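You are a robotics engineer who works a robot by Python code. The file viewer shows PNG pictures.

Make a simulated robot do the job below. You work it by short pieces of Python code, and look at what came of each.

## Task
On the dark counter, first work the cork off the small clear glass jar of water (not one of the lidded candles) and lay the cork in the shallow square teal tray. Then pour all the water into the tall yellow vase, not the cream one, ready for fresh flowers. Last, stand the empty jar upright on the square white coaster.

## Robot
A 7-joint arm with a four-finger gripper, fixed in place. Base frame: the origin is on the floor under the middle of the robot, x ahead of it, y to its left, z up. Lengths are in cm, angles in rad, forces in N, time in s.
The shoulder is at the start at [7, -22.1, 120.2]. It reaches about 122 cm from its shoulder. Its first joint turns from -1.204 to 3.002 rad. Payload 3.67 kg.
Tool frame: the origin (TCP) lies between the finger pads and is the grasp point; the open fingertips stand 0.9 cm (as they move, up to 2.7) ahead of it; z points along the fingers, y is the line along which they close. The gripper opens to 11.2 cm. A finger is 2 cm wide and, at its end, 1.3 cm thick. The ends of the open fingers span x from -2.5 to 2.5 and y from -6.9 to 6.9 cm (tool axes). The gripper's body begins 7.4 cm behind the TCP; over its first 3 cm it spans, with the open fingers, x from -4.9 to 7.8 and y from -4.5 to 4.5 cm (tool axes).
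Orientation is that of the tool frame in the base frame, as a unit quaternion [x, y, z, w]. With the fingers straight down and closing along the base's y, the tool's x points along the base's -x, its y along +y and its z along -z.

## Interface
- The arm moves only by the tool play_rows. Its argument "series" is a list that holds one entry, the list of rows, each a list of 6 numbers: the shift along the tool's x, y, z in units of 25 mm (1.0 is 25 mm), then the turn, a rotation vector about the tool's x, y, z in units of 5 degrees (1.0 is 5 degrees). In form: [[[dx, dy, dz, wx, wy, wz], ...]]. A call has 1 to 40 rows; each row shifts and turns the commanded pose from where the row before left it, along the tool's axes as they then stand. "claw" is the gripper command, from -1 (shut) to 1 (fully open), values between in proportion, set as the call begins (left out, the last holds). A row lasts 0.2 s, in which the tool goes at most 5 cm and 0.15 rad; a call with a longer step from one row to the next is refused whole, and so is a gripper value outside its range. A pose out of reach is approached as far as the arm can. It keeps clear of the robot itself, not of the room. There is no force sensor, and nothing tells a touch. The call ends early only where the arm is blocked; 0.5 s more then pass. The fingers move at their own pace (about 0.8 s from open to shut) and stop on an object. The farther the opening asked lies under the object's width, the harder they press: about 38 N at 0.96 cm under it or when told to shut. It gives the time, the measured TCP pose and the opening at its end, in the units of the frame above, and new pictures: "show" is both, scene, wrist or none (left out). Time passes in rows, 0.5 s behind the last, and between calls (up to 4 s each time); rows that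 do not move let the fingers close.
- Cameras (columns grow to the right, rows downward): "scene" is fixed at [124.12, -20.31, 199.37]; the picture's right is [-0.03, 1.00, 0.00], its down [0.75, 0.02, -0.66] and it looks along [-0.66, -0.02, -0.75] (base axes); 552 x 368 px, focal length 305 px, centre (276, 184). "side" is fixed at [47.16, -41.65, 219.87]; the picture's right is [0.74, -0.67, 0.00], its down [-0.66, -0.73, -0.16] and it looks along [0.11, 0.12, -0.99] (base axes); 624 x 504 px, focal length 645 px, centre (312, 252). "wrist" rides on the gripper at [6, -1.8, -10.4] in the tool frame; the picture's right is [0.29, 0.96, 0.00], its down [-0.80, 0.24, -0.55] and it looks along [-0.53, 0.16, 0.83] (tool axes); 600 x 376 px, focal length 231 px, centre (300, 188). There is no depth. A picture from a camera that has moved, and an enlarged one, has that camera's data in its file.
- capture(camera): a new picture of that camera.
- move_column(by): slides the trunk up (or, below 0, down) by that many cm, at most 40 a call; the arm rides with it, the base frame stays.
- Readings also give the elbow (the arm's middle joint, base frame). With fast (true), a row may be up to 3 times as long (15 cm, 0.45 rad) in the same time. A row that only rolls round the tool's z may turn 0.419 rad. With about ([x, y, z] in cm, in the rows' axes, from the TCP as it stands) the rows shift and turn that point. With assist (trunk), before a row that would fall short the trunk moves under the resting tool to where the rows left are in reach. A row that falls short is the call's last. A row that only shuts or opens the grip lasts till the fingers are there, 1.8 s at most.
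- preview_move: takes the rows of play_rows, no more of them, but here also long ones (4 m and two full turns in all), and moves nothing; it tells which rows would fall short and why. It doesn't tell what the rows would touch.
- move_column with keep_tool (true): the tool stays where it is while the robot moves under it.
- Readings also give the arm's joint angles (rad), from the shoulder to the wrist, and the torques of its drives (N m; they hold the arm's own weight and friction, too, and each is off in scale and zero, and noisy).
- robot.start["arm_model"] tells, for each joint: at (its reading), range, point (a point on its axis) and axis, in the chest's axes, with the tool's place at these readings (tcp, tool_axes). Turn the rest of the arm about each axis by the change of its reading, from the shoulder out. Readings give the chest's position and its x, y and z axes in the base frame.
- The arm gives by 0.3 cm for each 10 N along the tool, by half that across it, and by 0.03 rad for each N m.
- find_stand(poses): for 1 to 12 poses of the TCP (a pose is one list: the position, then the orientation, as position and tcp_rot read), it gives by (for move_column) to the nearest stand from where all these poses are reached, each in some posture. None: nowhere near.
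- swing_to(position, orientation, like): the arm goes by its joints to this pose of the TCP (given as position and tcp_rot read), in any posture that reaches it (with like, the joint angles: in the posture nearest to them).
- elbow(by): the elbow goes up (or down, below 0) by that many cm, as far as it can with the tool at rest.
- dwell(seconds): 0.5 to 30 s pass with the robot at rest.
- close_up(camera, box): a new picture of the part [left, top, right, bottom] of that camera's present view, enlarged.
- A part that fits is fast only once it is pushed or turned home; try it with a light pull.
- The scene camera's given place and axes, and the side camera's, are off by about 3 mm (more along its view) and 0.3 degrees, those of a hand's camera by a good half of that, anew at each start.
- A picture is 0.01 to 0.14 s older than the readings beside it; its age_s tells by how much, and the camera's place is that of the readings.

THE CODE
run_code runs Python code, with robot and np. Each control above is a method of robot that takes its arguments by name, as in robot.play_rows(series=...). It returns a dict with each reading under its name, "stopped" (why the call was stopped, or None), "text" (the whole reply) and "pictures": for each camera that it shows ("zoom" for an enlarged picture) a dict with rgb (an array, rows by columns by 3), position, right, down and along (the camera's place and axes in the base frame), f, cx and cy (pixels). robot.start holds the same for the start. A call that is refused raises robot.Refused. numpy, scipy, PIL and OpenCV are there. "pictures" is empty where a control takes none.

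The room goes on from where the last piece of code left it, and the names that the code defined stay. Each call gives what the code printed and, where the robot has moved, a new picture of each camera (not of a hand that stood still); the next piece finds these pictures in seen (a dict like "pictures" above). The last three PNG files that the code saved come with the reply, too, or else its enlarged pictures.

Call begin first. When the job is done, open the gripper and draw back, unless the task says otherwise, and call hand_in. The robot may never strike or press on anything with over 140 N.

Request:
begin()

```text
The code runs in /workdir/runs/start0.
clock: 0.0
position: [73.41, -0.44, 157.02]
tcp_rot: [0.0, 1.0, 0.0, -0.001]
gripper_width: 11.2
joint angles: [2.723, -0.017, 0.508, 0.993, -0.188, -1.766, 0.438]
joint torques: [37.41, 7.76, 3.14, -18.29, 0.15, -0.09, -0.38]
elbow: [31.26, -19.59, 166.17]
trunk travel left (down, up): [-65.0, 19.0]
chest position: [0.07, 0.06, 120.2]
chest axes: [[1.0, 0.0, -0.0002], [0.0, 1.0, 0.0002], [0.0002, -0.0002, 1.0]]
at 0 s; pictures: scene, wrist, side
```

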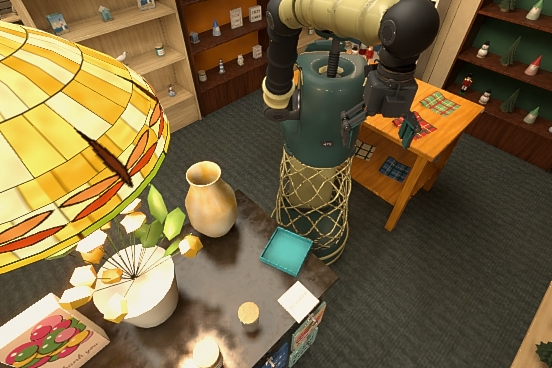

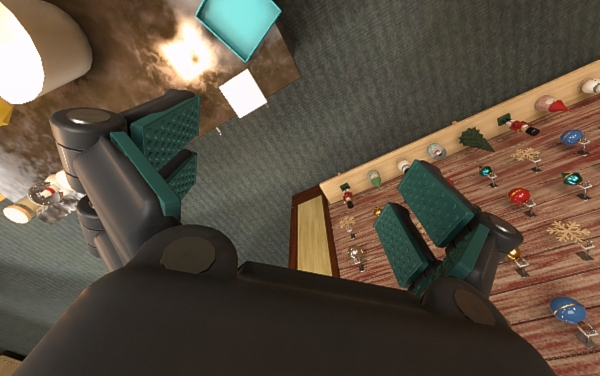

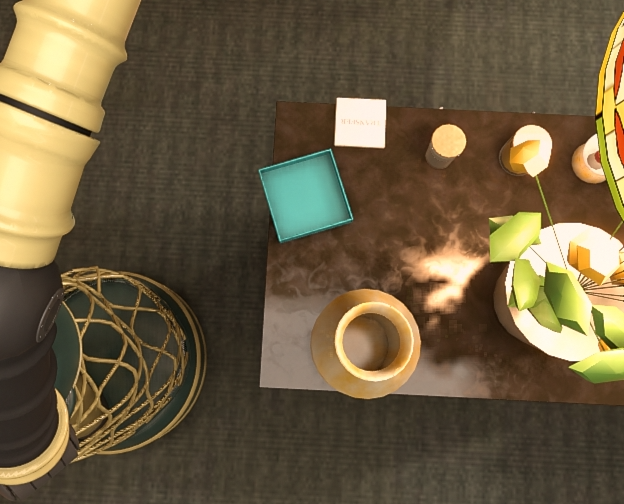

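```python
import numpy as np
from PIL import Image
print(robot.start.keys())
print(robot.start['arm_model'])
for k,v in robot.start['pictures'].items():
    print(k,{a:b for a,b in v.items() if a!='rgb'})
r=robot.close_up(camera='scene',box=[180,260,340,368])
print(r['text'])
r=robot.close_up(camera='side',box=[320,80,560,240])
r=robot.close_up(camera='scene',box=[150,140,330,290])
```

```text
dict_keys(['stopped', 'text', 'clock', 'position', 'tcp_rot', 'gripper_width', 'joint angles', 'joint torques', 'elbow', 'trunk travel left (down, up)', 'chest position', 'chest axes', 'pictures', 'arm_model'])
{'at': [2.72219, -0.01745, 0.50702, 0.99362, -0.1885, -1.7654, 0.43843], 'range': [[-1.15192, 2.96706], [-0.40143, 2.56563], [-2.56563, 2.56563], [0.03491, 2.51327], [-2.86234, 2.86234], [-2.00713, 2.00713], [-3.00197, 3.00197]], 'point': [[6.98, -13.59, 0.01], [6.98, -22.13, 0.01], [13.33, -21.85, 14.26], [31.05, -19.43, 46.17], [44.35, -13.95, 52.67], [73.35, -0.36, 58.99], [73.35, -0.36, 53.49]], 'axis': [[0.0, -1.0, 0.0002], [0.9134, -0.0001, -0.407], [0.407, 0.0177, 0.9133], [-0.4498, 0.8741, 0.1835], [0.8883, 0.4164, 0.1937], [0.4244, -0.9055, 0.0003], [0.0003, -0.0002, -1.0]], 'slides': [False, False, False, False, False, False, False], 'tcp': [73.36, -0.36, 36.84], 'tool_axes': [[-1.0, 0.0002, -0.0003], [0.0002, 1.0, -0.0002], [0.0003, -0.0002, -1.0]]}
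scene {'position': array([124.12, -20.31, 199.37]), 'right': array([-0.0251,  0.9997,  0.    ]), 'down': array([ 0.7485,  0.0188, -0.6629]), 'along': array([-0.6627, -0.0166, -0.7487]), 'f': 305.3, 'cx': 276.0, 'cy': 184.0, 'age_s': 0.038}
wrist {'position': array([ 67.4 ,  -2.08, 167.51]), 'right': array([-0.289 ,  0.9573,  0.    ]), 'down': array([0.796 , 0.2403, 0.5556]), 'along': array([ 0.5319,  0.1606, -0.8315]), 'f': 230.9, 'cx': 300.0, 'cy': 188.0, 'age_s': 0.034}
side {'position': array([ 47.16, -41.65, 219.87]), 'right': array([ 0.742 , -0.6704,  0.    ]), 'down': array([-0.6613, -0.732 , -0.1637]), 'along': array([ 0.1098,  0.1215, -0.9865]), 'f': 645.1, 'cx': 312.0, 'cy': 252.0, 'age_s': 0.046}
3.41 times; it has an f, cx and cy of its own
at 0 s; pictures: 002_zoom.png, 003_zoom.png, 004_zoom.png
```

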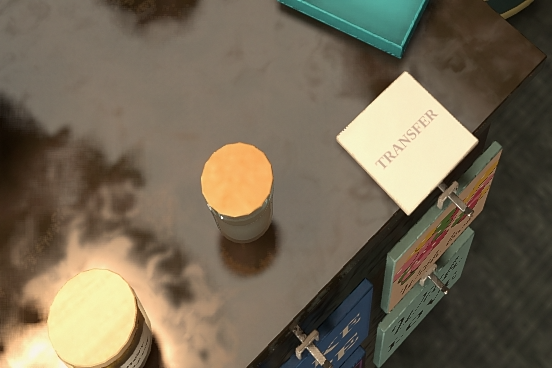

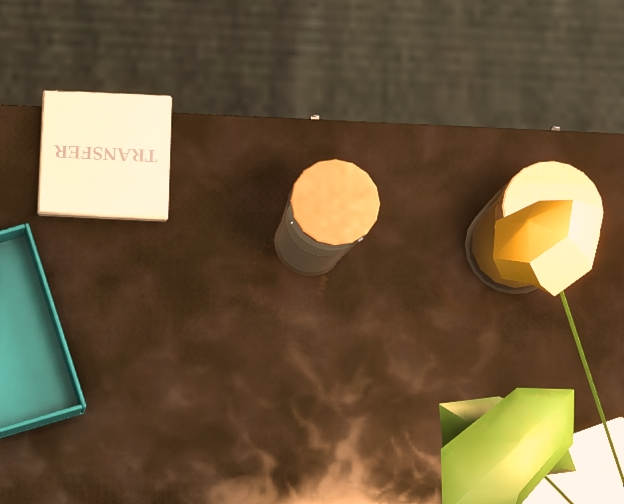

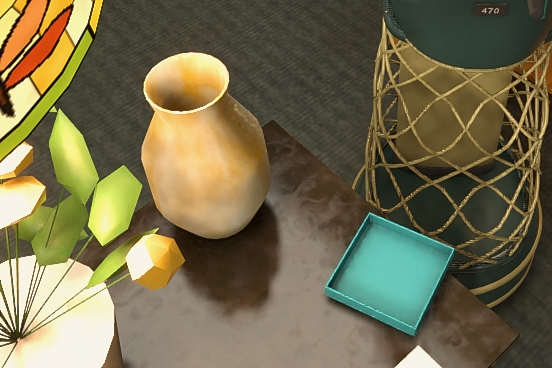

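```python
from scipy.spatial.transform import Rotation as Ro
np.set_printoptions(precision=2,suppress=True)
def ray(c,u,v):
    d=np.array(c['along'])+np.array(c['right'])*(u-c['cx'])/c['f']+np.array(c['down'])*(v-c['cy'])/c['f']
    return np.array(c['position'],float),d/np.linalg.norm(d)
def tri(*obs):
    A=np.zeros((3,3));b=np.zeros(3);R=[]
    for c,u,v in obs:
        o,d=ray(c,u,v);M=np.eye(3)-np.outer(d,d);A+=M;b+=M@o;R.append((o,M))
    p=np.linalg.solve(A,b)
    return p,[round(float(np.linalg.norm(M@(p-o))),2) for o,M in R]
def atz(c,u,v,z):
    o,d=ray(c,u,v);return o+d*(z-o[2])/d[2]
def proj(c,p):
    q=np.array(p)-c['position'];z=q@c['along']
    return np.array([c['cx']+c['f']*(q@c['right'])/z,c['cy']+c['f']*(q@c['down'])/z])
def zoom(cam,box):
    return robot.close_up(camera=cam,box=box)['pictures']['zoom']
Z1=zoom('scene',[180,260,340,368]);Z2=zoom('side',[320,80,560,240]);Z3=zoom('scene',[150,140,330,290])
S=robot.start['pictures']['side'];C=robot.start['pictures']['scene'];W0=robot.start['pictures']['wrist']
print('cork top',tri((Z1,237,179),(Z2,335,202)))
print('coaster',tri((Z1,405,71),(Z2,39,214)),tri((Z1,478,141),(Z2,43,91)),tri((Z1,409,214),(Z2,172,96)),tri((Z1,337,138),(Z2,168,220)))
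print('vase top',tri((Z3,186,82),(S,374,341)))
print('tray',tri((Z3,371,212),(S,280,242)),tri((Z3,455,248),(S,260,169)),tri((Z3,416,329),(S,332,150)),tri((Z3,325,288),(S,353,219)))
print('counter corner',tri((Z1,546,58),(S,277,101)),tri((Z3,273,121),(S,260,387)))
print('candle top',tri((Z1,92,318),(Z2,552,212)))
Z4=zoom('side',[290,270,440,410]);Z5=zoom('scene',[222,290,276,340]);Z6=zoom('side',[410,110,490,180])
```

```text
cork top (array([ 92.62, -29.19, 105.68]), [0.11, 0.11])
coaster (array([ 78.58, -13.75,  97.15]), [0.06, 0.06]) (array([85.51, -6.7 , 97.09]), [0.12, 0.12]) (array([ 92.56, -13.68,  97.26]), [0.08, 0.08]) (array([ 85.58, -20.63,  97.03]), [0.01, 0.01])
vase top (array([ 55.52, -45.83, 126.46]), [0.12, 0.12])
tray (array([ 57.36, -21.07,  98.86]), [0.16, 0.16]) (array([63.99, -7.99, 99.54]), [0.04, 0.04]) (array([ 77.01, -14.28,  98.97]), [0.13, 0.13]) (array([ 70.79, -27.35,  98.83]), [0.1, 0.1])
counter corner (array([76.41,  1.1 , 96.33]), [0.14, 0.14]) (array([ 36.47, -38.99,  96.32]), [0.05, 0.05])
candle top (array([103.72, -40.03, 105.31]), [0.11, 0.11])
at 0 s; pictures: 008_zoom.png, 009_zoom.png, 010_zoom.png
```

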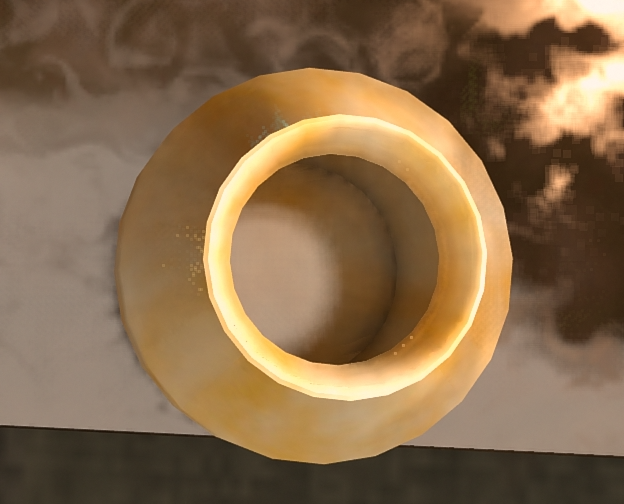

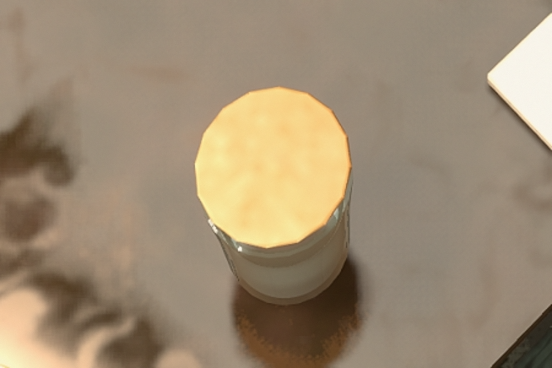

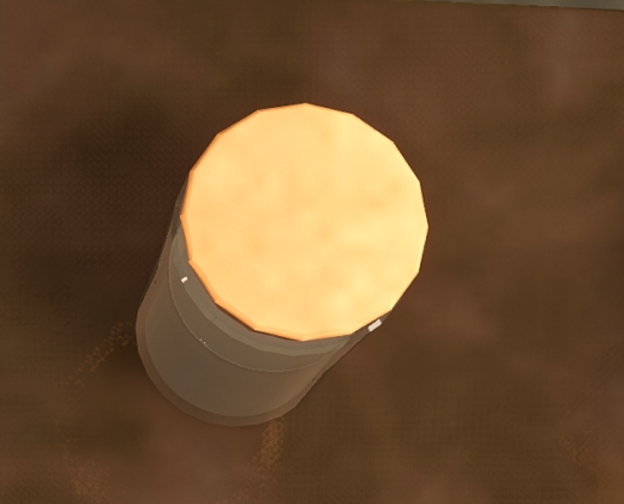

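```python
from scipy.optimize import least_squares
def fitcircle(obs,x0):
    def res(x):
        return [np.linalg.norm(atz(c,u,v,x[2])[:2]-x[:2])-x[3] for c,u,v in obs]
    s=least_squares(res,x0);return s.x,np.abs(s.fun).max()
print('lamp',fitcircle([(C,163,160),(C,150,183),(C,120,213),(C,60,250),(C,0,273),(S,597,120),(S,610,50),(S,623,12),(S,603,175),(S,623,222)],[100,-60,160,20]))
print('cork',fitcircle([(Z5,278,87),(Z5,196,165),(Z5,351,165),(Z5,270,247),(Z6,305,103),(Z6,182,215),(Z6,428,228),(Z6,303,340)],[92,-29,105,3]))
print('vase rim outer',fitcircle([(Z4,345,115),(Z4,205,258),(Z4,487,258),(Z4,347,401),(Z3,186,53),(Z3,144,85),(Z3,229,78),(Z3,186,112)],[55,-45,126,5]))
for z in (122,123,124):
  p=[atz(Z4,*q,z) for q in [(231,260),(439,260),(335,155),(335,365)]];print(z,np.mean(p,0),np.linalg.norm(p[0]-p[1]))
print('jar bottom',atz(Z6,137,325,96.3),atz(Z6,225,425,96.3),atz(Z5,290,304,96.3))
print('flower',tri((Z3,155,262),(Z2,525,245)))
Z7=zoom('side',[440,180,624,400]);Z8=zoom('scene',[40,170,240,368])
```

```text
lamp (array([ 91.85, -57.1 , 168.8 ,  19.9 ]), np.float64(0.197788214680358))
cork (array([ 92.62, -29.18, 105.75,   3.16]), np.float64(0.09494513556473727))
vase rim outer (array([ 55.5 , -45.81, 126.55,   5.6 ]), np.float64(0.0904594876278546))
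122 [ 55.47 -45.77 122.  ] 8.683539907470385
123 [ 55.39 -45.73 123.  ] 8.59481466063815
124 [ 55.3  -45.68 124.  ] 8.506089413805917
jar bottom [ 90.82 -27.1   96.3 ] [ 90.64 -30.8   96.3 ] [ 95.23 -28.96  96.3 ]
flower (array([ 87.17, -41.21, 134.41]), [0.55, 0.55])
at 0 s; pictures: 011_zoom.png, 012_zoom.png
```

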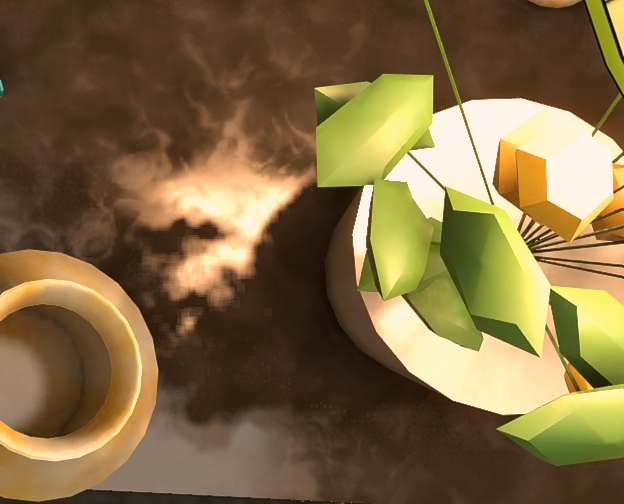

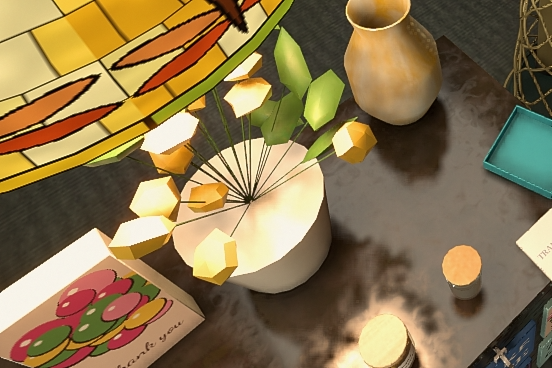

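```python
AM=robot.start['arm_model']
last=robot.start
def pose(r=None):
    r=r or last
    return np.array(r['position'],float),Ro.from_quat(r['tcp_rot'])
def ori(head,pitch,roll=0):
    # heading deg, pitch deg below horizontal; camera (tool x) up
    h,p=np.radians(head),np.radians(pitch)
    z=np.array([np.cos(h)*np.cos(p),np.sin(h)*np.cos(p),-np.sin(p)])
    y=np.array([np.sin(h),-np.cos(h),0]); x=np.cross(y,z)
    R=Ro.from_matrix(np.c_[x,y,z])
    return R*Ro.from_rotvec([0,0,np.radians(roll)])
print(ori(0,90).as_matrix(),ori(0,0).as_matrix())
def rows_between(p0,R0,p1,R1,step=2.0,rstep=0.08,nmin=1):
    rv=(R0.inv()*R1).as_rotvec()
    n=max(nmin,int(np.ceil(np.linalg.norm(p1-p0)/step)),int(np.ceil(np.linalg.norm(rv)/rstep)))
    rows=[];R=R0
    for i in range(n):
        d=R.inv().apply((p1-p0)/n)
        rows.append([*(d/2.5),*(np.degrees(rv/n)/5)]);R=R*Ro.from_rotvec(rv/n)
    return [[float(a) for a in r] for r in rows]
def fk(q,chest):
    T=np.eye(4);pts=[]
    for i in range(7):
        p=np.array(AM['point'][i]);a=np.array(AM['axis'][i])
        pts.append((T@np.r_[p,1])[:3]+chest)
        R=Ro.from_rotvec(a/np.linalg.norm(a)*(q[i]-AM['at'][i])).as_matrix()
        M=np.eye(4);M[:3,:3]=R;M[:3,3]=p-R@p;T=T@M
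    return np.array(pts),(T@np.r_[AM['tcp'],1])[:3]+chest,T[:3,:3]@np.array(AM['tool_axes']).T
def show(r):
    p,R=pose(r)
    print('t',r['clock'],'pos',p,'x',R.as_matrix()[:,0],'z',R.as_matrix()[:,2],'w',r['gripper_width'],'stop',r['stopped'])
    print('   q',r['joint angles'],'elbow',r['elbow'],'chest z',r['chest position'][2],'tq',r['joint torques'])
show(last)
print(fk(last['joint angles'],np.array(last['chest position'])))
```

```text
[[ 1.  0.  0.]
 [ 0. -1.  0.]
 [ 0.  0. -1.]] [[ 0.  0.  1.]
 [ 0. -1.  0.]
 [ 1.  0.  0.]]
t 0.0 pos [ 73.41  -0.44 157.02] x [-1.  0.  0.] z [-0.  0. -1.] w 11.2 stop None
   q [2.723, -0.017, 0.508, 0.993, -0.188, -1.766, 0.438] elbow [31.26, -19.59, 166.17] chest z 120.2 tq [37.41, 7.76, 3.14, -18.29, 0.15, -0.09, -0.38]
(array([[  7.05, -13.53, 120.21],
       [  7.05, -22.07, 120.21],
       [ 13.39, -21.8 , 134.47],
       [ 31.08, -19.39, 166.39],
       [ 44.37, -13.91, 172.91],
       [ 73.35,  -0.31, 179.29],
       [ 73.36,  -0.3 , 173.79]]), array([ 73.38,  -0.28, 157.14]), array([[-1., -0.,  0.],
       [-0.,  1.,  0.],
       [-0.,  0., -1.]]))
at 0 s; pictures: none, as the robot has not moved
```

```python
cmd=[np.array([73.41,-0.44,157.02]),Ro.from_quat([0,1,0,0])]
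def play(rows,**kw):
    global last
    r=None
    for i in range(0,len(rows),40):
        r=robot.play_rows(series=[rows[i:i+40]],**kw);last=r
        if r['stopped']: print('STOPPED',r['stopped'],r['text']);break
    return r
def go(p,R=None,step=2.0,rstep=0.08,quiet=False,frommeas=False,nmin=1,**kw):
    p=np.array(p,float);R=cmd[1] if R is None else R
    p0,R0=pose() if frommeas else cmd
    r=play(rows_between(p0,R0,p,R,step,rstep,nmin),**kw)
    if r['stopped']: cmd[0],cmd[1]=pose(r)
    else: cmd[0],cmd[1]=p,R
    pm,Rm=pose(r)
    if not quiet: show(r)
    print('   err',pm-p,np.degrees((Rm*R.inv()).as_rotvec()))
    return r
def prev(p,R,step=8,rstep=0.3):
    r=robot.preview_move(series=[rows_between(cmd[0],cmd[1],np.array(p,float),R,step,rstep)]);print(r['text']);return r
r=prev([80,-24,110],ori(-15,45,180));print(r.keys())
r=go([76,-14,135],ori(-10,60,180))
```

```text
every row is in reach
dict_keys(['stopped', 'text', 'every row is in reach', 'pictures'])
t 3.1 pos [ 76.04 -13.93 135.17] x [-0.85  0.15 -0.5 ] z [ 0.49 -0.08 -0.87] w 11.2 stop None
   q [2.929, 0.058, 0.25, 1.796, -0.457, -0.707, 0.665] elbow [21.3, -24.58, 170.21] chest z 120.25 tq [30.84, 1.72, 2.16, -19.2, -0.23, 0.56, -0.42]
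   err [0.04 0.07 0.17] [0.17 0.07 0.06]
at 3 s; pictures: scene, wrist, side
```

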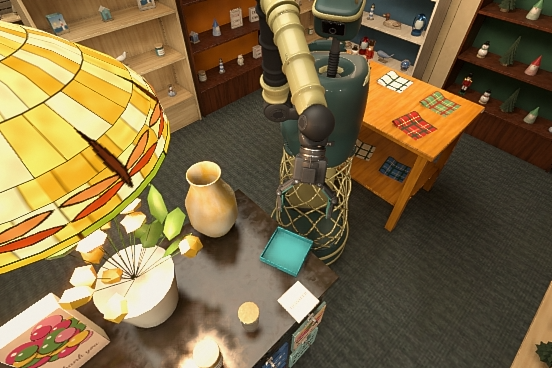

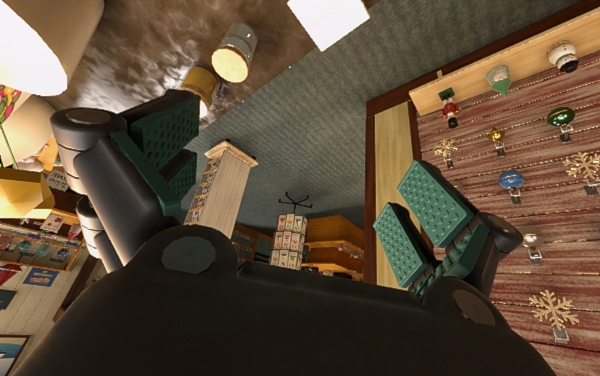

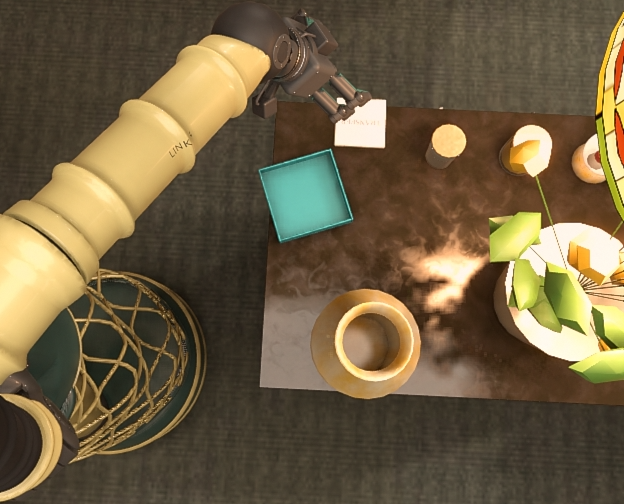

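```python
r=go([81,-24,118],ori(-15,50,180))
r=go([85,-26,106],ori(-15,50,180))
Wa=robot.capture(camera='wrist')['pictures']['wrist']
print(proj(Wa,[92.6,-29.2,105.7]),proj(Wa,[92.6,-29.2,96.3]))
```

```text
t 5.8 pos [ 81.01 -24.   117.88] x [-0.74  0.2  -0.64] z [ 0.62 -0.17 -0.77] w 11.2 stop None
   q [2.733, -0.124, -0.054, 1.957, -0.522, -0.126, 0.805] elbow [30.87, -15.99, 166.0] chest z 120.25 tq [36.72, 3.19, -2.48, -15.67, 0.17, 0.65, -0.31]
   err [ 0.01  0.   -0.12] [ 0.01 -0.02 -0.17]
t 7.6 pos [ 84.94 -25.9  105.93] x [-0.74  0.2  -0.64] z [ 0.62 -0.17 -0.77] w 11.2 stop None
   q [2.496, -0.192, -0.155, 1.897, -0.471, 0.065, 0.819] elbow [40.46, -12.91, 158.92] chest z 120.25 tq [43.87, 3.44, -4.77, -13.01, 0.23, 0.77, -0.37]
   err [-0.06  0.1  -0.07] [-0.02  0.03 -0.05]
[264.9  199.52] [287.31 107.07]
at 8 s; pictures: scene, wrist, side
```

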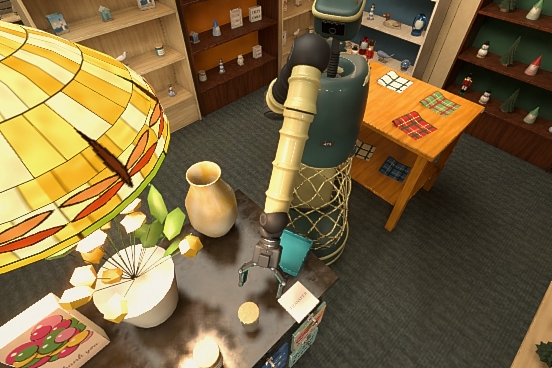

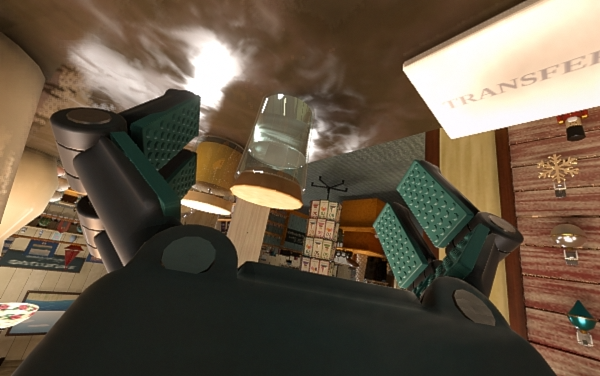

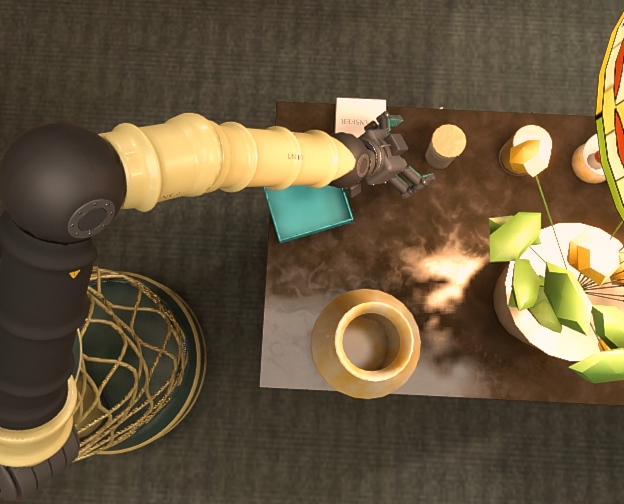

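```python
import cv2
def upright(c,target,f=2500,size=(700,700),name=None):
    o=np.array(c['position'],float);a=np.array(target,float)-o;a/=np.linalg.norm(a)
    rt=np.cross(a,[0,0,1]);rt/=np.linalg.norm(rt);dn=np.cross(a,rt)
    V=dict(position=o,along=a,right=rt,down=dn,f=f,cx=size[0]/2,cy=size[1]/2)
    u,v=np.meshgrid(np.arange(size[0])+.5,np.arange(size[1])+.5)
    d=a+rt*((u-V['cx'])/f)[...,None]+dn*((v-V['cy'])/f)[...,None]
    z=d@c['along']
    mu=c['cx']+c['f']*(d@c['right'])/z-.5;mv=c['cy']+c['f']*(d@c['down'])/z-.5
    V['rgb']=cv2.remap(np.ascontiguousarray(c['rgb']).astype(np.uint8),mu.astype(np.float32),mv.astype(np.float32),cv2.INTER_CUBIC)
    if name: Image.fromarray(V['rgb']).save(name)
    return V
def wview(target,half=7,name='v.png',size=700):
    c=robot.capture(camera='wrist')['pictures']['wrist']
    t=np.array(target,float);d=np.linalg.norm(t-c['position']);u,v=proj(c,t);h=c['f']*half/((t-c['position'])@c['along'])*1.2
    box=[int(max(0,u-h)),int(max(0,v-h)),int(min(600,u+h)),int(min(376,v+h))]
    z=zoom('wrist',box)
    return upright(z,t,f=size/2*d/half,size=(size,size),name=name)
V1=wview([92.6,-29.2,101.5],name='v1.png');print(V1['position'])
```

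```text
[ 73.8  -24.68 110.02]
at 8 s; pictures: v1.png
```

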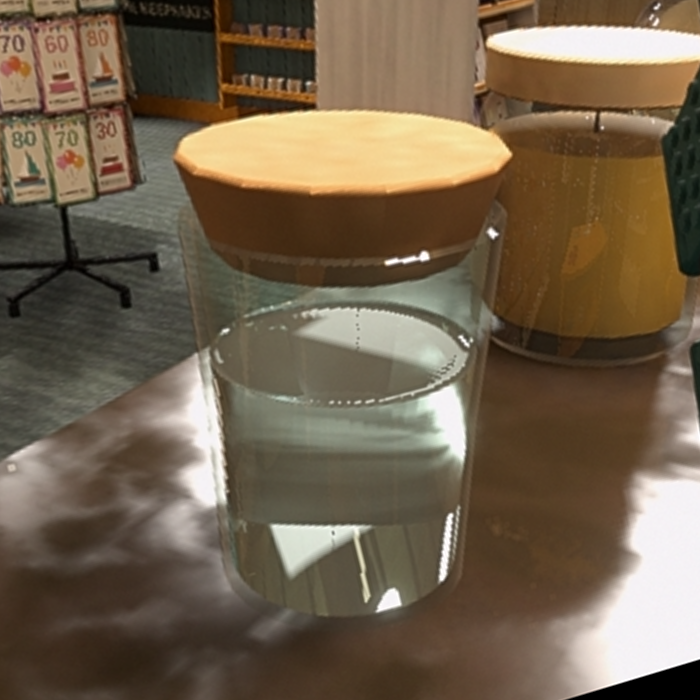

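```python
print('cork',fitcircle([(Z5,278,87),(Z5,196,165),(Z5,351,165),(Z5,270,247),(Z6,305,103),(Z6,182,215),(Z6,428,228),(Z6,303,340),(V1,175,156),(V1,513,156),(V1,345,110),(V1,345,193)],[92,-29,105,3]))
print('cork wrist only centre',tri((V1,344,149),(Z6,305,222),(Z5,273,167)))
def oncyl(c,u,v,ctr,r):
    o,d=ray(c,u,v);a=d[:2]@d[:2];oc=o[:2]-ctr;b=2*oc@d[:2];cc=oc@oc-r*r
    return o+d*(-b-np.sqrt(b*b-4*a*cc))/(2*a)
def sil(c,u,v,ctr):
    o,d=ray(c,u,v);t=-((o[:2]-ctr)@d[:2])/(d[:2]@d[:2]);p=o+t*d;return round(float(np.linalg.norm(p[:2]-ctr)),2),round(float(p[2]),2)
J=tri((V1,344,149),(Z6,305,222),(Z5,273,167))[0][:2]
for n,q in dict(corkL=(175,156),corkR=(513,156),rimL=(178,217),rimR=(508,217),botL=(225,570),botR=(462,570),watL=(213,353),watR=(472,350),ck2L=(203,225),ck2R=(484,222)).items(): print(n,sil(V1,*q,J))
print('rim front',oncyl(V1,345,262,J,3.0),'cork bottom',oncyl(V1,345,286,J,2.5),'cork top front',oncyl(V1,345,193,J,3.15),'bottom',oncyl(V1,345,617,J,2.7),'water',oncyl(V1,345,404,J,2.6))
```

```text
cork (array([ 92.62, -29.15, 105.63,   3.18]), np.float64(0.16150775524224237))
cork wrist only centre (array([ 92.66, -29.16, 105.56]), [0.06, 0.07, 0.13])
corkL (3.15, 105.54)
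corkR (3.04, 105.52)
rimL (3.17, 104.4)
rimR (3.01, 104.38)
botL (2.68, 96.44)
botR (2.5, 96.4)
watL (2.67, 101.58)
watR (2.48, 101.62)
ck2L (2.72, 104.2)
ck2R (2.58, 104.24)
rim front [ 89.75 -28.43 104.37] cork bottom [ 90.23 -28.54 103.77] cork top front [ 89.6  -28.4  105.57] bottom [ 90.04 -28.49  97.  ] water [ 90.14 -28.52 101.58]
at 8 s; pictures: none, as the robot has not moved
```

```python
def claw(w): return float(np.clip(w/5.6-1,-1,1))
def grip(w,n=1):
    r=play([[0,0,0,0,0,0]]*n,claw=claw(w));print('width',r['gripper_width']);return r
r=go([86,-26,115],ori(-15,60,180))
r=go([92.65,-29.15,114],ori(-15,90,180))
grip(6.2,4)
Wb=robot.capture(camera='wrist')['pictures']['wrist']
Zl=zoom('wrist',[170,90,330,230]);Zr=zoom('wrist',[290,110,450,260])
```

```text
t 9.0 pos [ 85.98 -26.12 114.92] x [-0.84  0.22 -0.5 ] z [ 0.48 -0.13 -0.87] w 11.2 stop None
   q [2.602, 0.07, 0.045, 1.751, -0.555, -0.394, 0.709] elbow [36.73, -25.6, 162.9] chest z 120.31 tq [42.85, -2.23, 2.13, -16.33, -0.05, 0.68, -0.39]
   err [-0.02 -0.12 -0.08] [-0.02  0.08  0.  ]
t 10.9 pos [ 92.65 -29.16 114.05] x [-0.97  0.26 -0.  ] z [ 0.  0. -1.] w 11.2 stop None
   q [2.299, 0.251, 0.255, 1.175, -0.384, -1.18, 0.4] elbow [47.0, -34.27, 151.23] chest z 120.24 tq [53.48, -5.56, 5.98, -17.18, 0.12, 0.01, -0.32]
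   err [ 0.   -0.01  0.05] [ 0.1  -0.13  0.05]
width 6.21
at 12 s; pictures: scene, wrist, side, 026_zoom.png, 027_zoom.png
```

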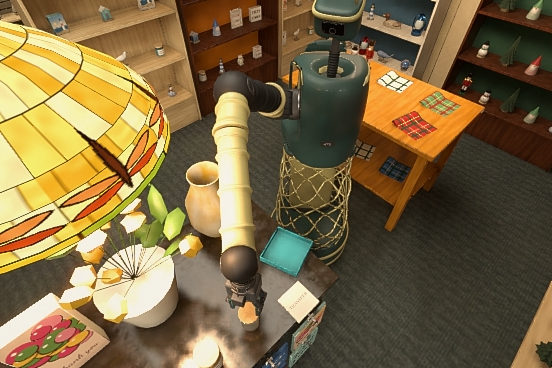

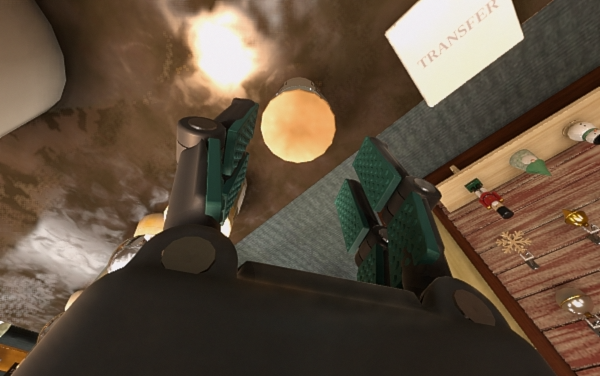

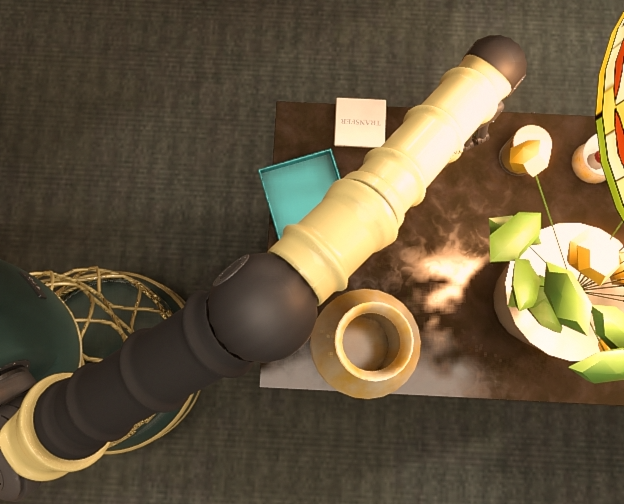

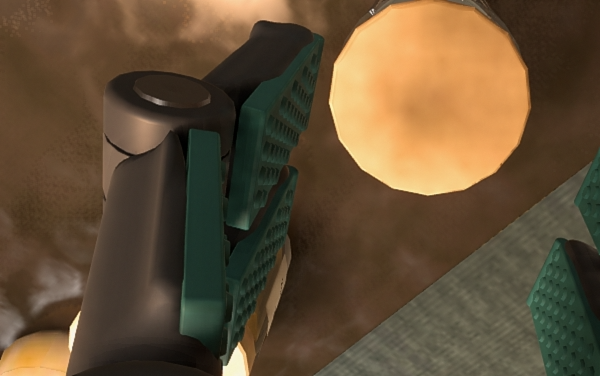

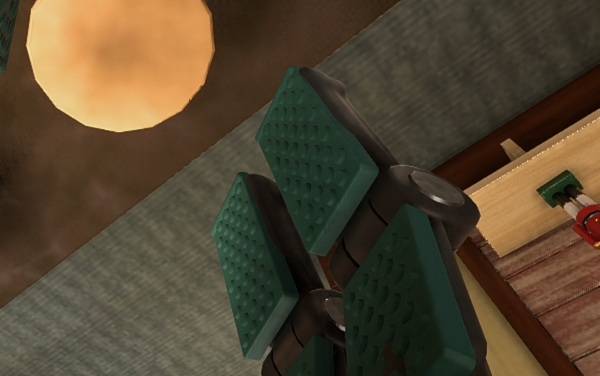

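```python
def tooly(c,u,v,y):
    p,R=pose();o,d=ray(c,u,v);o=R.inv().apply(o-p);d=R.inv().apply(d);return o+d*(y-o[1])/d[1]
for q in [(290,68),(256,138),(364,166),(309,251),(240,173),(212,233),(283,297),(245,357)]: print(q,tooly(Zr,*q,3.1))
for q in [(324,38),(305,130),(267,113),(250,228),(298,170)]: print(q,tooly(Zl,*q,-3.1))
def circ_at(obs,z):
    P=np.array([atz(c,u,v,z)[:2] for c,u,v in obs])
    s=least_squares(lambda x:np.linalg.norm(P-x[:2],axis=1)-x[2],[*P.mean(0),3]);return s.x
ob=[(Zl,329,102),(Zl,531,104),(Zl,430,195),(Zl,355,28),(Zl,505,30),(Zl,505,166),(Zl,357,168),(Zr,27,45),(Zr,214,48),(Zr,120,131)]
print(circ_at(ob,105.55))
print(fitcircle(ob+[(V1,175,156),(V1,513,156),(V1,345,110),(V1,345,193)],[92,-29,105,3]))
```

```text
(290, 68) [2.46 3.1  1.68]
(256, 138) [0.64 3.1  1.7 ]
(364, 166) [ 2.62  3.1  -2.79]
(309, 251) [ 0.82  3.1  -2.72]
(240, 173) [-0.33  3.1   1.66]
(212, 233) [-2.21  3.1   1.6 ]
(283, 297) [-0.23  3.1  -2.78]
(245, 357) [-1.93  3.1  -2.74]
(324, 38) [ 1.81 -3.1   4.08]
(305, 130) [-0.38 -3.1   3.85]
(267, 113) [ 2.24 -3.1  -1.89]
(250, 228) [ 0.2  -3.1  -1.79]
(298, 170) [-1.58 -3.1   4.05]
[ 93.2  -29.23   3.17]
(array([ 93.19, -29.23, 105.5 ,   3.22]), np.float64(0.21280703542000268))
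at 12 s; pictures: none, as the robot has not moved
```

```python
views=[]
def cork_edge(guess=(93,-29.2,105.5)):
    c=robot.capture(camera='wrist')['pictures']['wrist']
    u,v=proj(c,guess);h=55
    z=zoom('wrist',[int(u-h),int(max(0,v-h)),int(u+h),int(v+h)])
    return z
grip(9.0,4)
p_=pose();Za=cork_edge();views.append((Za,pose()))
r=go([92.65,-29.15,114],ori(-105,90,180),rstep=0.12)
Zb=cork_edge();views.append((Zb,pose()))
r=go([92.65,-29.15,110],ori(-60,90,180),rstep=0.12)
Zc=cork_edge();views.append((Zc,pose()))
```

```text
width 8.98
t 16.6 pos [ 92.71 -29.05 113.92] x [0.26 0.97 0.  ] z [-0.  0. -1.] w 8.98 stop None
   q [2.316, 0.056, -0.063, 1.171, 0.012, -1.143, 1.744] elbow [47.75, -25.14, 152.74] chest z 120.28 tq [53.71, -1.8, -0.15, -18.7, 0.2, -0.05, -0.43]
   err [ 0.06  0.1  -0.08] [0.27 0.21 0.05]
t 18.5 pos [ 92.85 -29.08 110.  ] x [-0.5   0.86 -0.  ] z [ 0. -0. -1.] w 8.98 stop None
   q [2.281, 0.161, 0.099, 1.199, -0.204, -1.091, 1.084] elbow [48.38, -30.01, 150.77] chest z 120.25 tq [54.46, -4.05, 3.29, -17.47, 0.34, -0.14, -0.32]
   err [0.2  0.07 0.  ] [-0.06 -0.1   0.16]
at 19 s; pictures: scene, wrist, side, 031_zoom.png, 034_zoom.png, 037_zoom.png
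```

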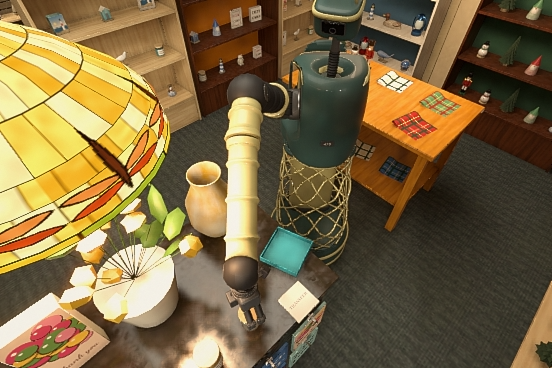

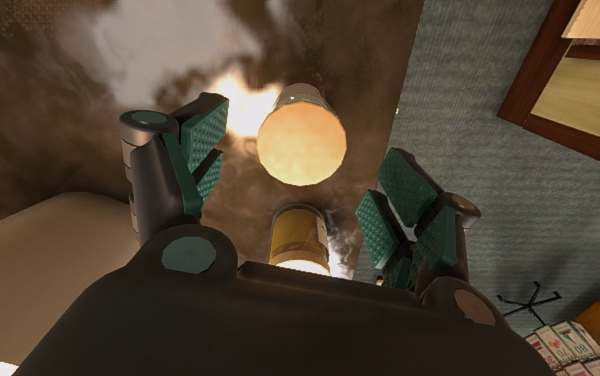

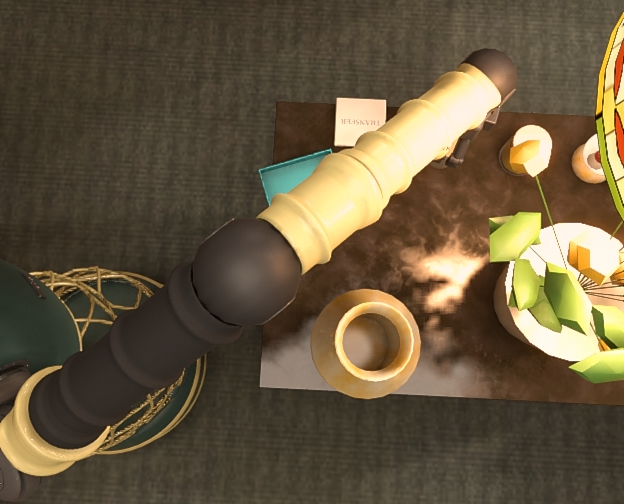

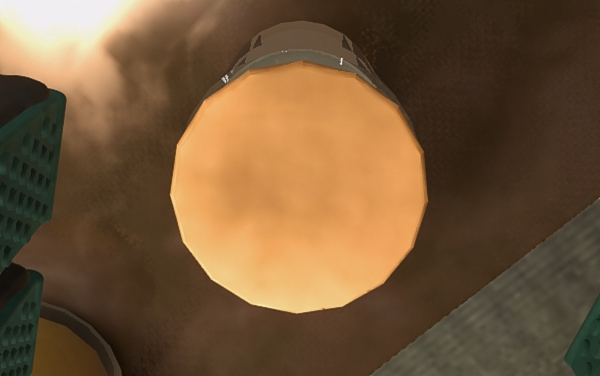

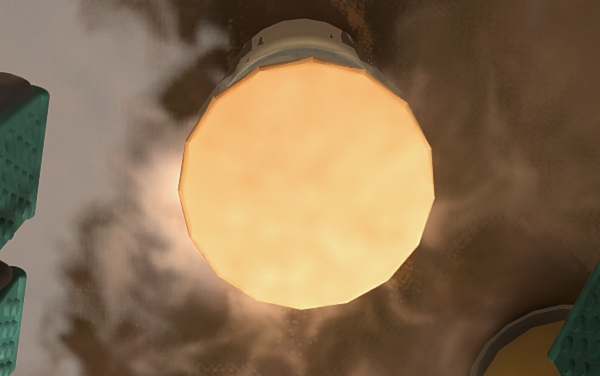

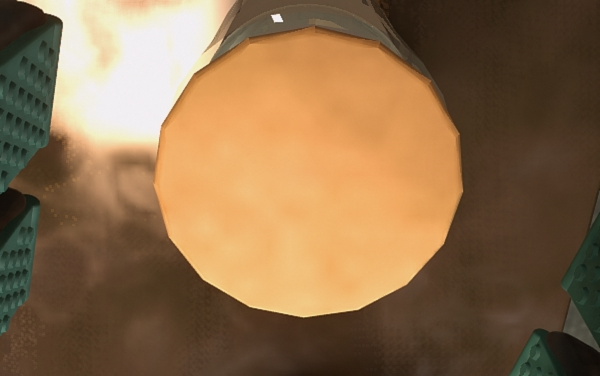

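```python
oa=[(Za,302,61),(Za,170,196),(Za,428,199),(Za,297,313),(Za,211,279),(Za,386,283),(Za,399,103),(Za,204,100)]
ob_=[(Zb,311,57),(Zb,178,191),(Zb,435,194),(Zb,302,309),(Zb,217,274),(Zb,391,278),(Zb,407,102),(Zb,212,97)]
oc=[(Zc,313,26),(Zc,154,186),(Zc,463,191),(Zc,305,317),(Zc,203,279),(Zc,409,284),(Zc,431,79),(Zc,193,73)]
for z in (105.2,105.5,105.8):
    print(z,circ_at(oa,z),circ_at(ob_,z),circ_at(oc,z))
print(fitcircle(oa+ob_+oc,[92,-29,105,3]))
print(fitcircle(oa+ob_+oc+[(V1,175,156),(V1,513,156),(V1,345,110),(V1,345,193)],[92,-29,105,3]))
```

```text
105.2 [ 93.32 -29.2    3.23] [ 93.17 -29.38   3.2 ] [ 93.19 -29.15   3.21]
105.5 [ 93.21 -29.2    3.18] [ 93.16 -29.27   3.15] [ 93.09 -29.07   3.15]
105.8 [ 93.11 -29.2    3.13] [ 93.15 -29.17   3.1 ] [ 92.99 -28.98   3.09]
(array([ 93.16, -29.19, 105.47,   3.17]), np.float64(0.14177342337858834))
(array([ 93.15, -29.18, 105.51,   3.18]), np.float64(0.2352485316033035))
at 19 s; pictures: none, as the robot has not moved
```

```python
J=np.array([93.13,-29.18])
grip(7.6,3)
r=go([*J,108.5],ori(-40,90,180),step=0.8,rstep=0.08,frommeas=True)
r=go([*J,106.85],step=0.4)
Zs0=zoom('scene',[222,285,282,340])
Zw0=zoom('wrist',[200,70,420,240])
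```

```text
width 7.59
t 21.0 pos [ 92.97 -29.24 108.29] x [-0.77  0.64  0.  ] z [ 0.  0. -1.] w 7.59 stop None
   q [2.253, 0.201, 0.166, 1.194, -0.288, -1.087, 0.784] elbow [48.99, -31.73, 149.57] chest z 120.25 tq [55.58, -4.18, 4.73, -17.04, 0.27, -0.03, -0.37]
   err [-0.16 -0.06 -0.21] [ 0.11 -0.04  0.12]
t 22.6 pos [ 92.9  -29.22 106.83] x [-0.76  0.64 -0.  ] z [ 0.  0. -1.] w 7.59 stop None
   q [2.241, 0.201, 0.162, 1.203, -0.288, -1.063, 0.784] elbow [49.11, -32.05, 148.83] chest z 120.25 tq [54.91, -4.04, 4.98, -17.18, 0.18, -0.15, -0.37]
   err [-0.23 -0.04 -0.02] [ 0.07 -0.15 -0.13]
at 23 s; pictures: scene, wrist, side, 042_zoom.png, 043_zoom.png
```

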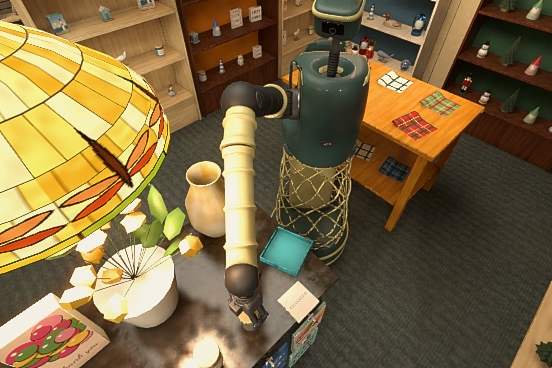

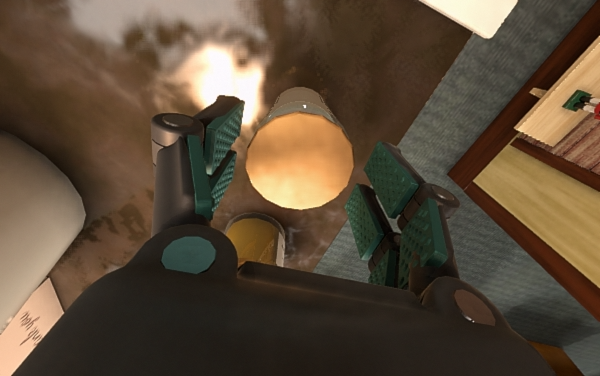

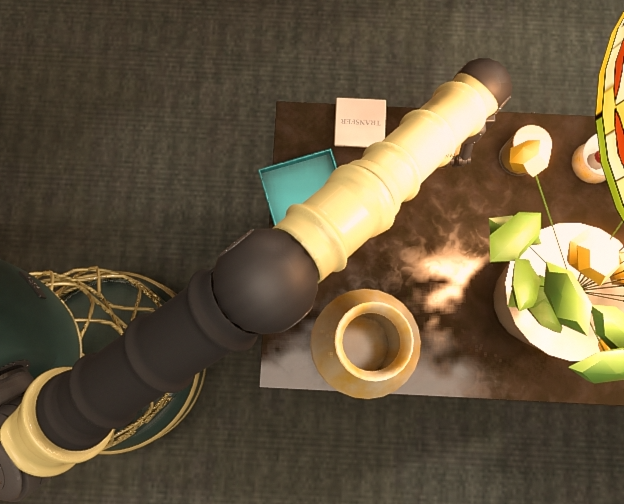

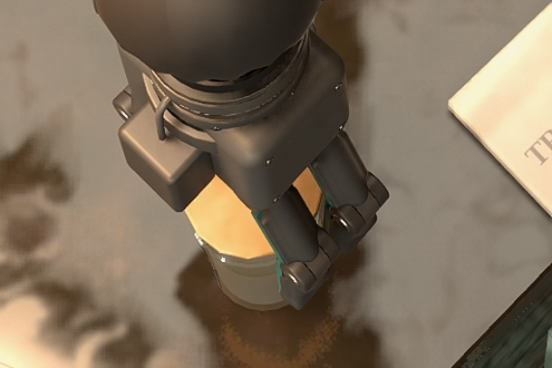

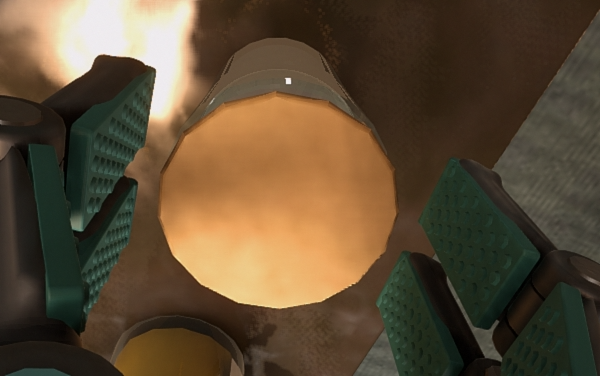

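```python
o0=[(Zw0,277,92),(Zw0,160,216),(Zw0,398,212),(Zw0,279,308),(Zw0,196,280),(Zw0,363,279),(Zw0,370,130),(Zw0,185,133)]
print(circ_at(o0,105.5))
cmd[0]=cmd[0]+np.array([-0.19,-0.05,-0.05])  # commanded pose persists: undo the offset from the noisy reading
r=go([*J,106.85],step=0.4)
grip(6.6,2)
grip(5.7,4)
show(last)
Zw1=zoom('wrist',[200,70,420,240]);Zs1=zoom('scene',[222,285,282,340])
```

```text
[ 93.08 -29.18   3.09]
t 23.0 pos [ 93.21 -29.2  106.88] x [-0.76  0.64 -0.  ] z [ 0.  0. -1.] w 7.59 stop None
   q [2.236, 0.199, 0.162, 1.194, -0.286, -1.068, 0.784] elbow [49.6, -31.75, 149.13] chest z 120.25 tq [54.67, -4.71, 4.81, -17.43, 0.26, -0.14, -0.39]
   err [ 0.08 -0.02  0.03] [ 0.07 -0.15 -0.13]
width 6.58
width 6.15
t 25.0 pos [ 93.16 -29.11 106.91] x [-0.76  0.64 -0.  ] z [ 0.  0. -1.] w 6.15 stop None
   q [2.238, 0.199, 0.164, 1.194, -0.286, -1.07, 0.782] elbow [49.39, -31.71, 148.92] chest z 120.25 tq [53.3, -4.26, 4.19, -16.13, 0.16, -0.47, -0.34]
at 25 s; pictures: scene, wrist, side, 048_zoom.png, 049_zoom.png
```

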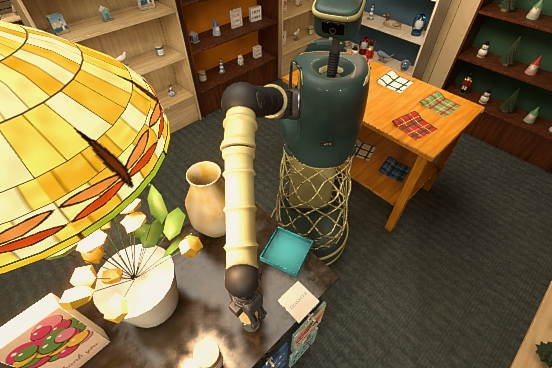

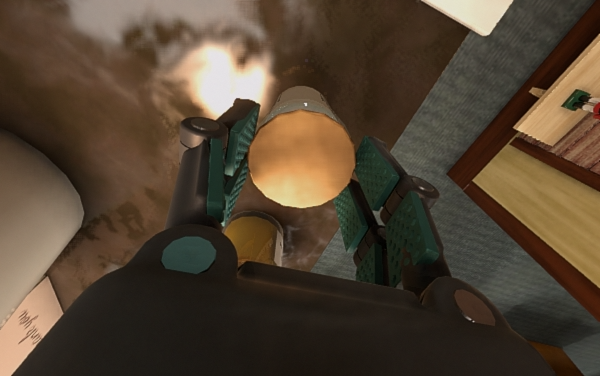

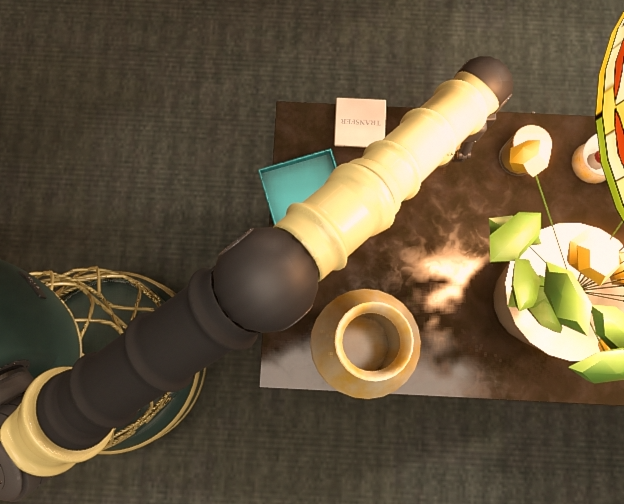

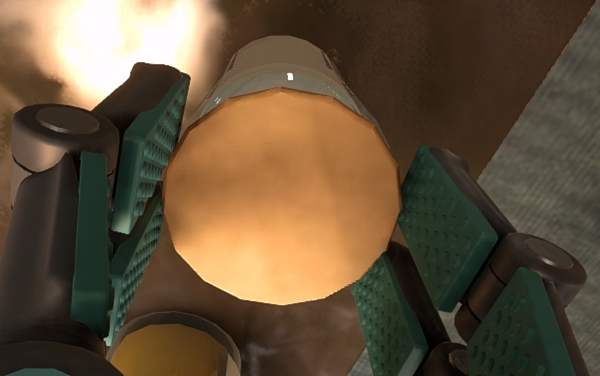

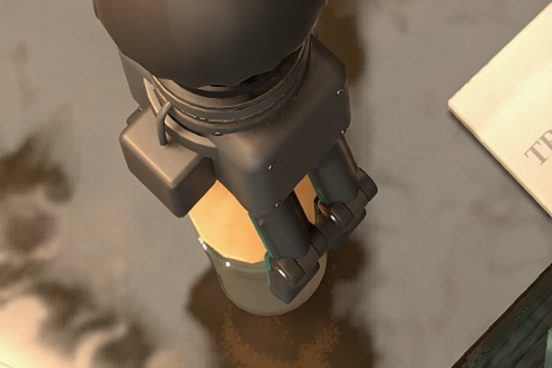

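```python
r=go([*J,107.15],ori(-48,90,180),step=0.1,rstep=0.03)
r=go([*J,107.5],ori(-40,90,180),step=0.1,rstep=0.03)
Zw2=zoom('wrist',[200,70,420,240]);Zs2=zoom('scene',[222,285,282,340])
```

```text
t 26.4 pos [ 93.14 -29.2  107.08] x [-0.67  0.74  0.  ] z [-0.  0. -1.] w 6.15 stop None
   q [2.241, 0.182, 0.134, 1.19, -0.244, -1.07, 0.897] elbow [49.45, -31.11, 149.05] chest z 120.25 tq [54.32, -4.36, 4.19, -17.32, 0.12, -0.01, -0.37]
   err [ 0.01 -0.02 -0.07] [ 0.26  0.01 -0.05]
t 27.7 pos [ 93.26 -29.15 107.51] x [-0.76  0.65  0.01] z [-0.    0.01 -1.  ] w 6.15 stop None
   q [2.239, 0.204, 0.169, 1.185, -0.29, -1.086, 0.789] elbow [49.06, -32.11, 149.15] chest z 120.1 tq [54.51, -4.36, 5.24, -17.44, 0.12, -0.19, -0.38]
   err [0.13 0.03 0.01] [ 0.29  0.14 -0.24]
at 28 s; pictures: scene, wrist, side, 053_zoom.png, 054_zoom.png
```

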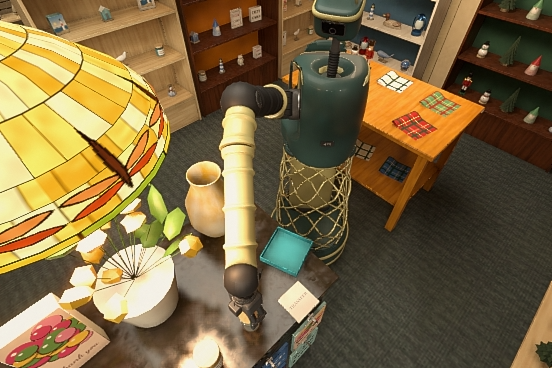

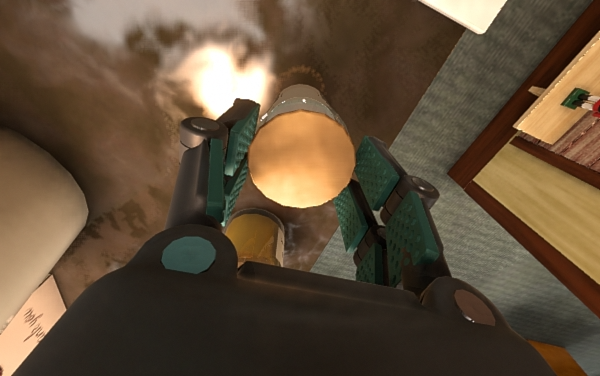

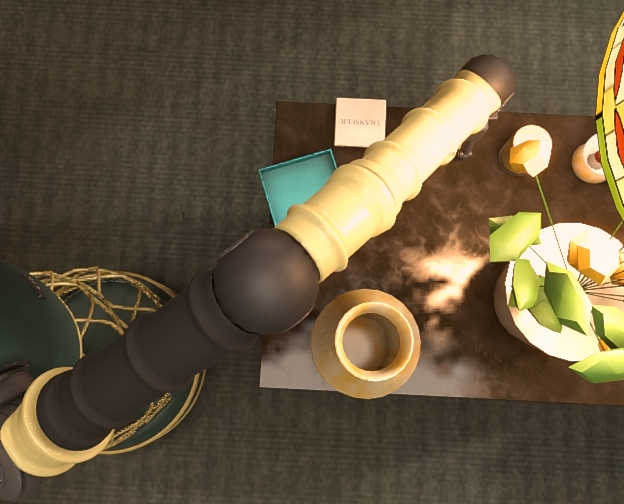

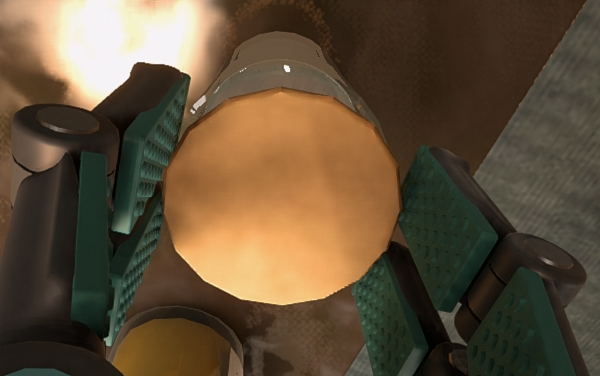

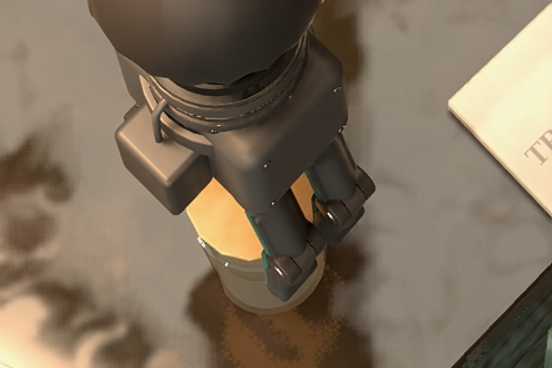

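```python
r=go([*J,108.6],step=0.2)
Zw3=zoom('wrist',[200,70,420,240]);Zs3=zoom('scene',[222,285,282,340])
```

```text
t 29.0 pos [ 93.13 -29.16 108.57] x [-0.76  0.65  0.01] z [-0.    0.01 -1.  ] w 6.15 stop None
   q [2.25, 0.202, 0.169, 1.182, -0.286, -1.1, 0.787] elbow [48.83, -31.94, 149.59] chest z 120.1 tq [54.31, -4.02, 5.1, -17.58, 0.29, -0.17, -0.4]
   err [ 0.    0.02 -0.03] [ 0.29  0.14 -0.24]
at 29 s; pictures: scene, wrist, side, 057_zoom.png, 058_zoom.png
```

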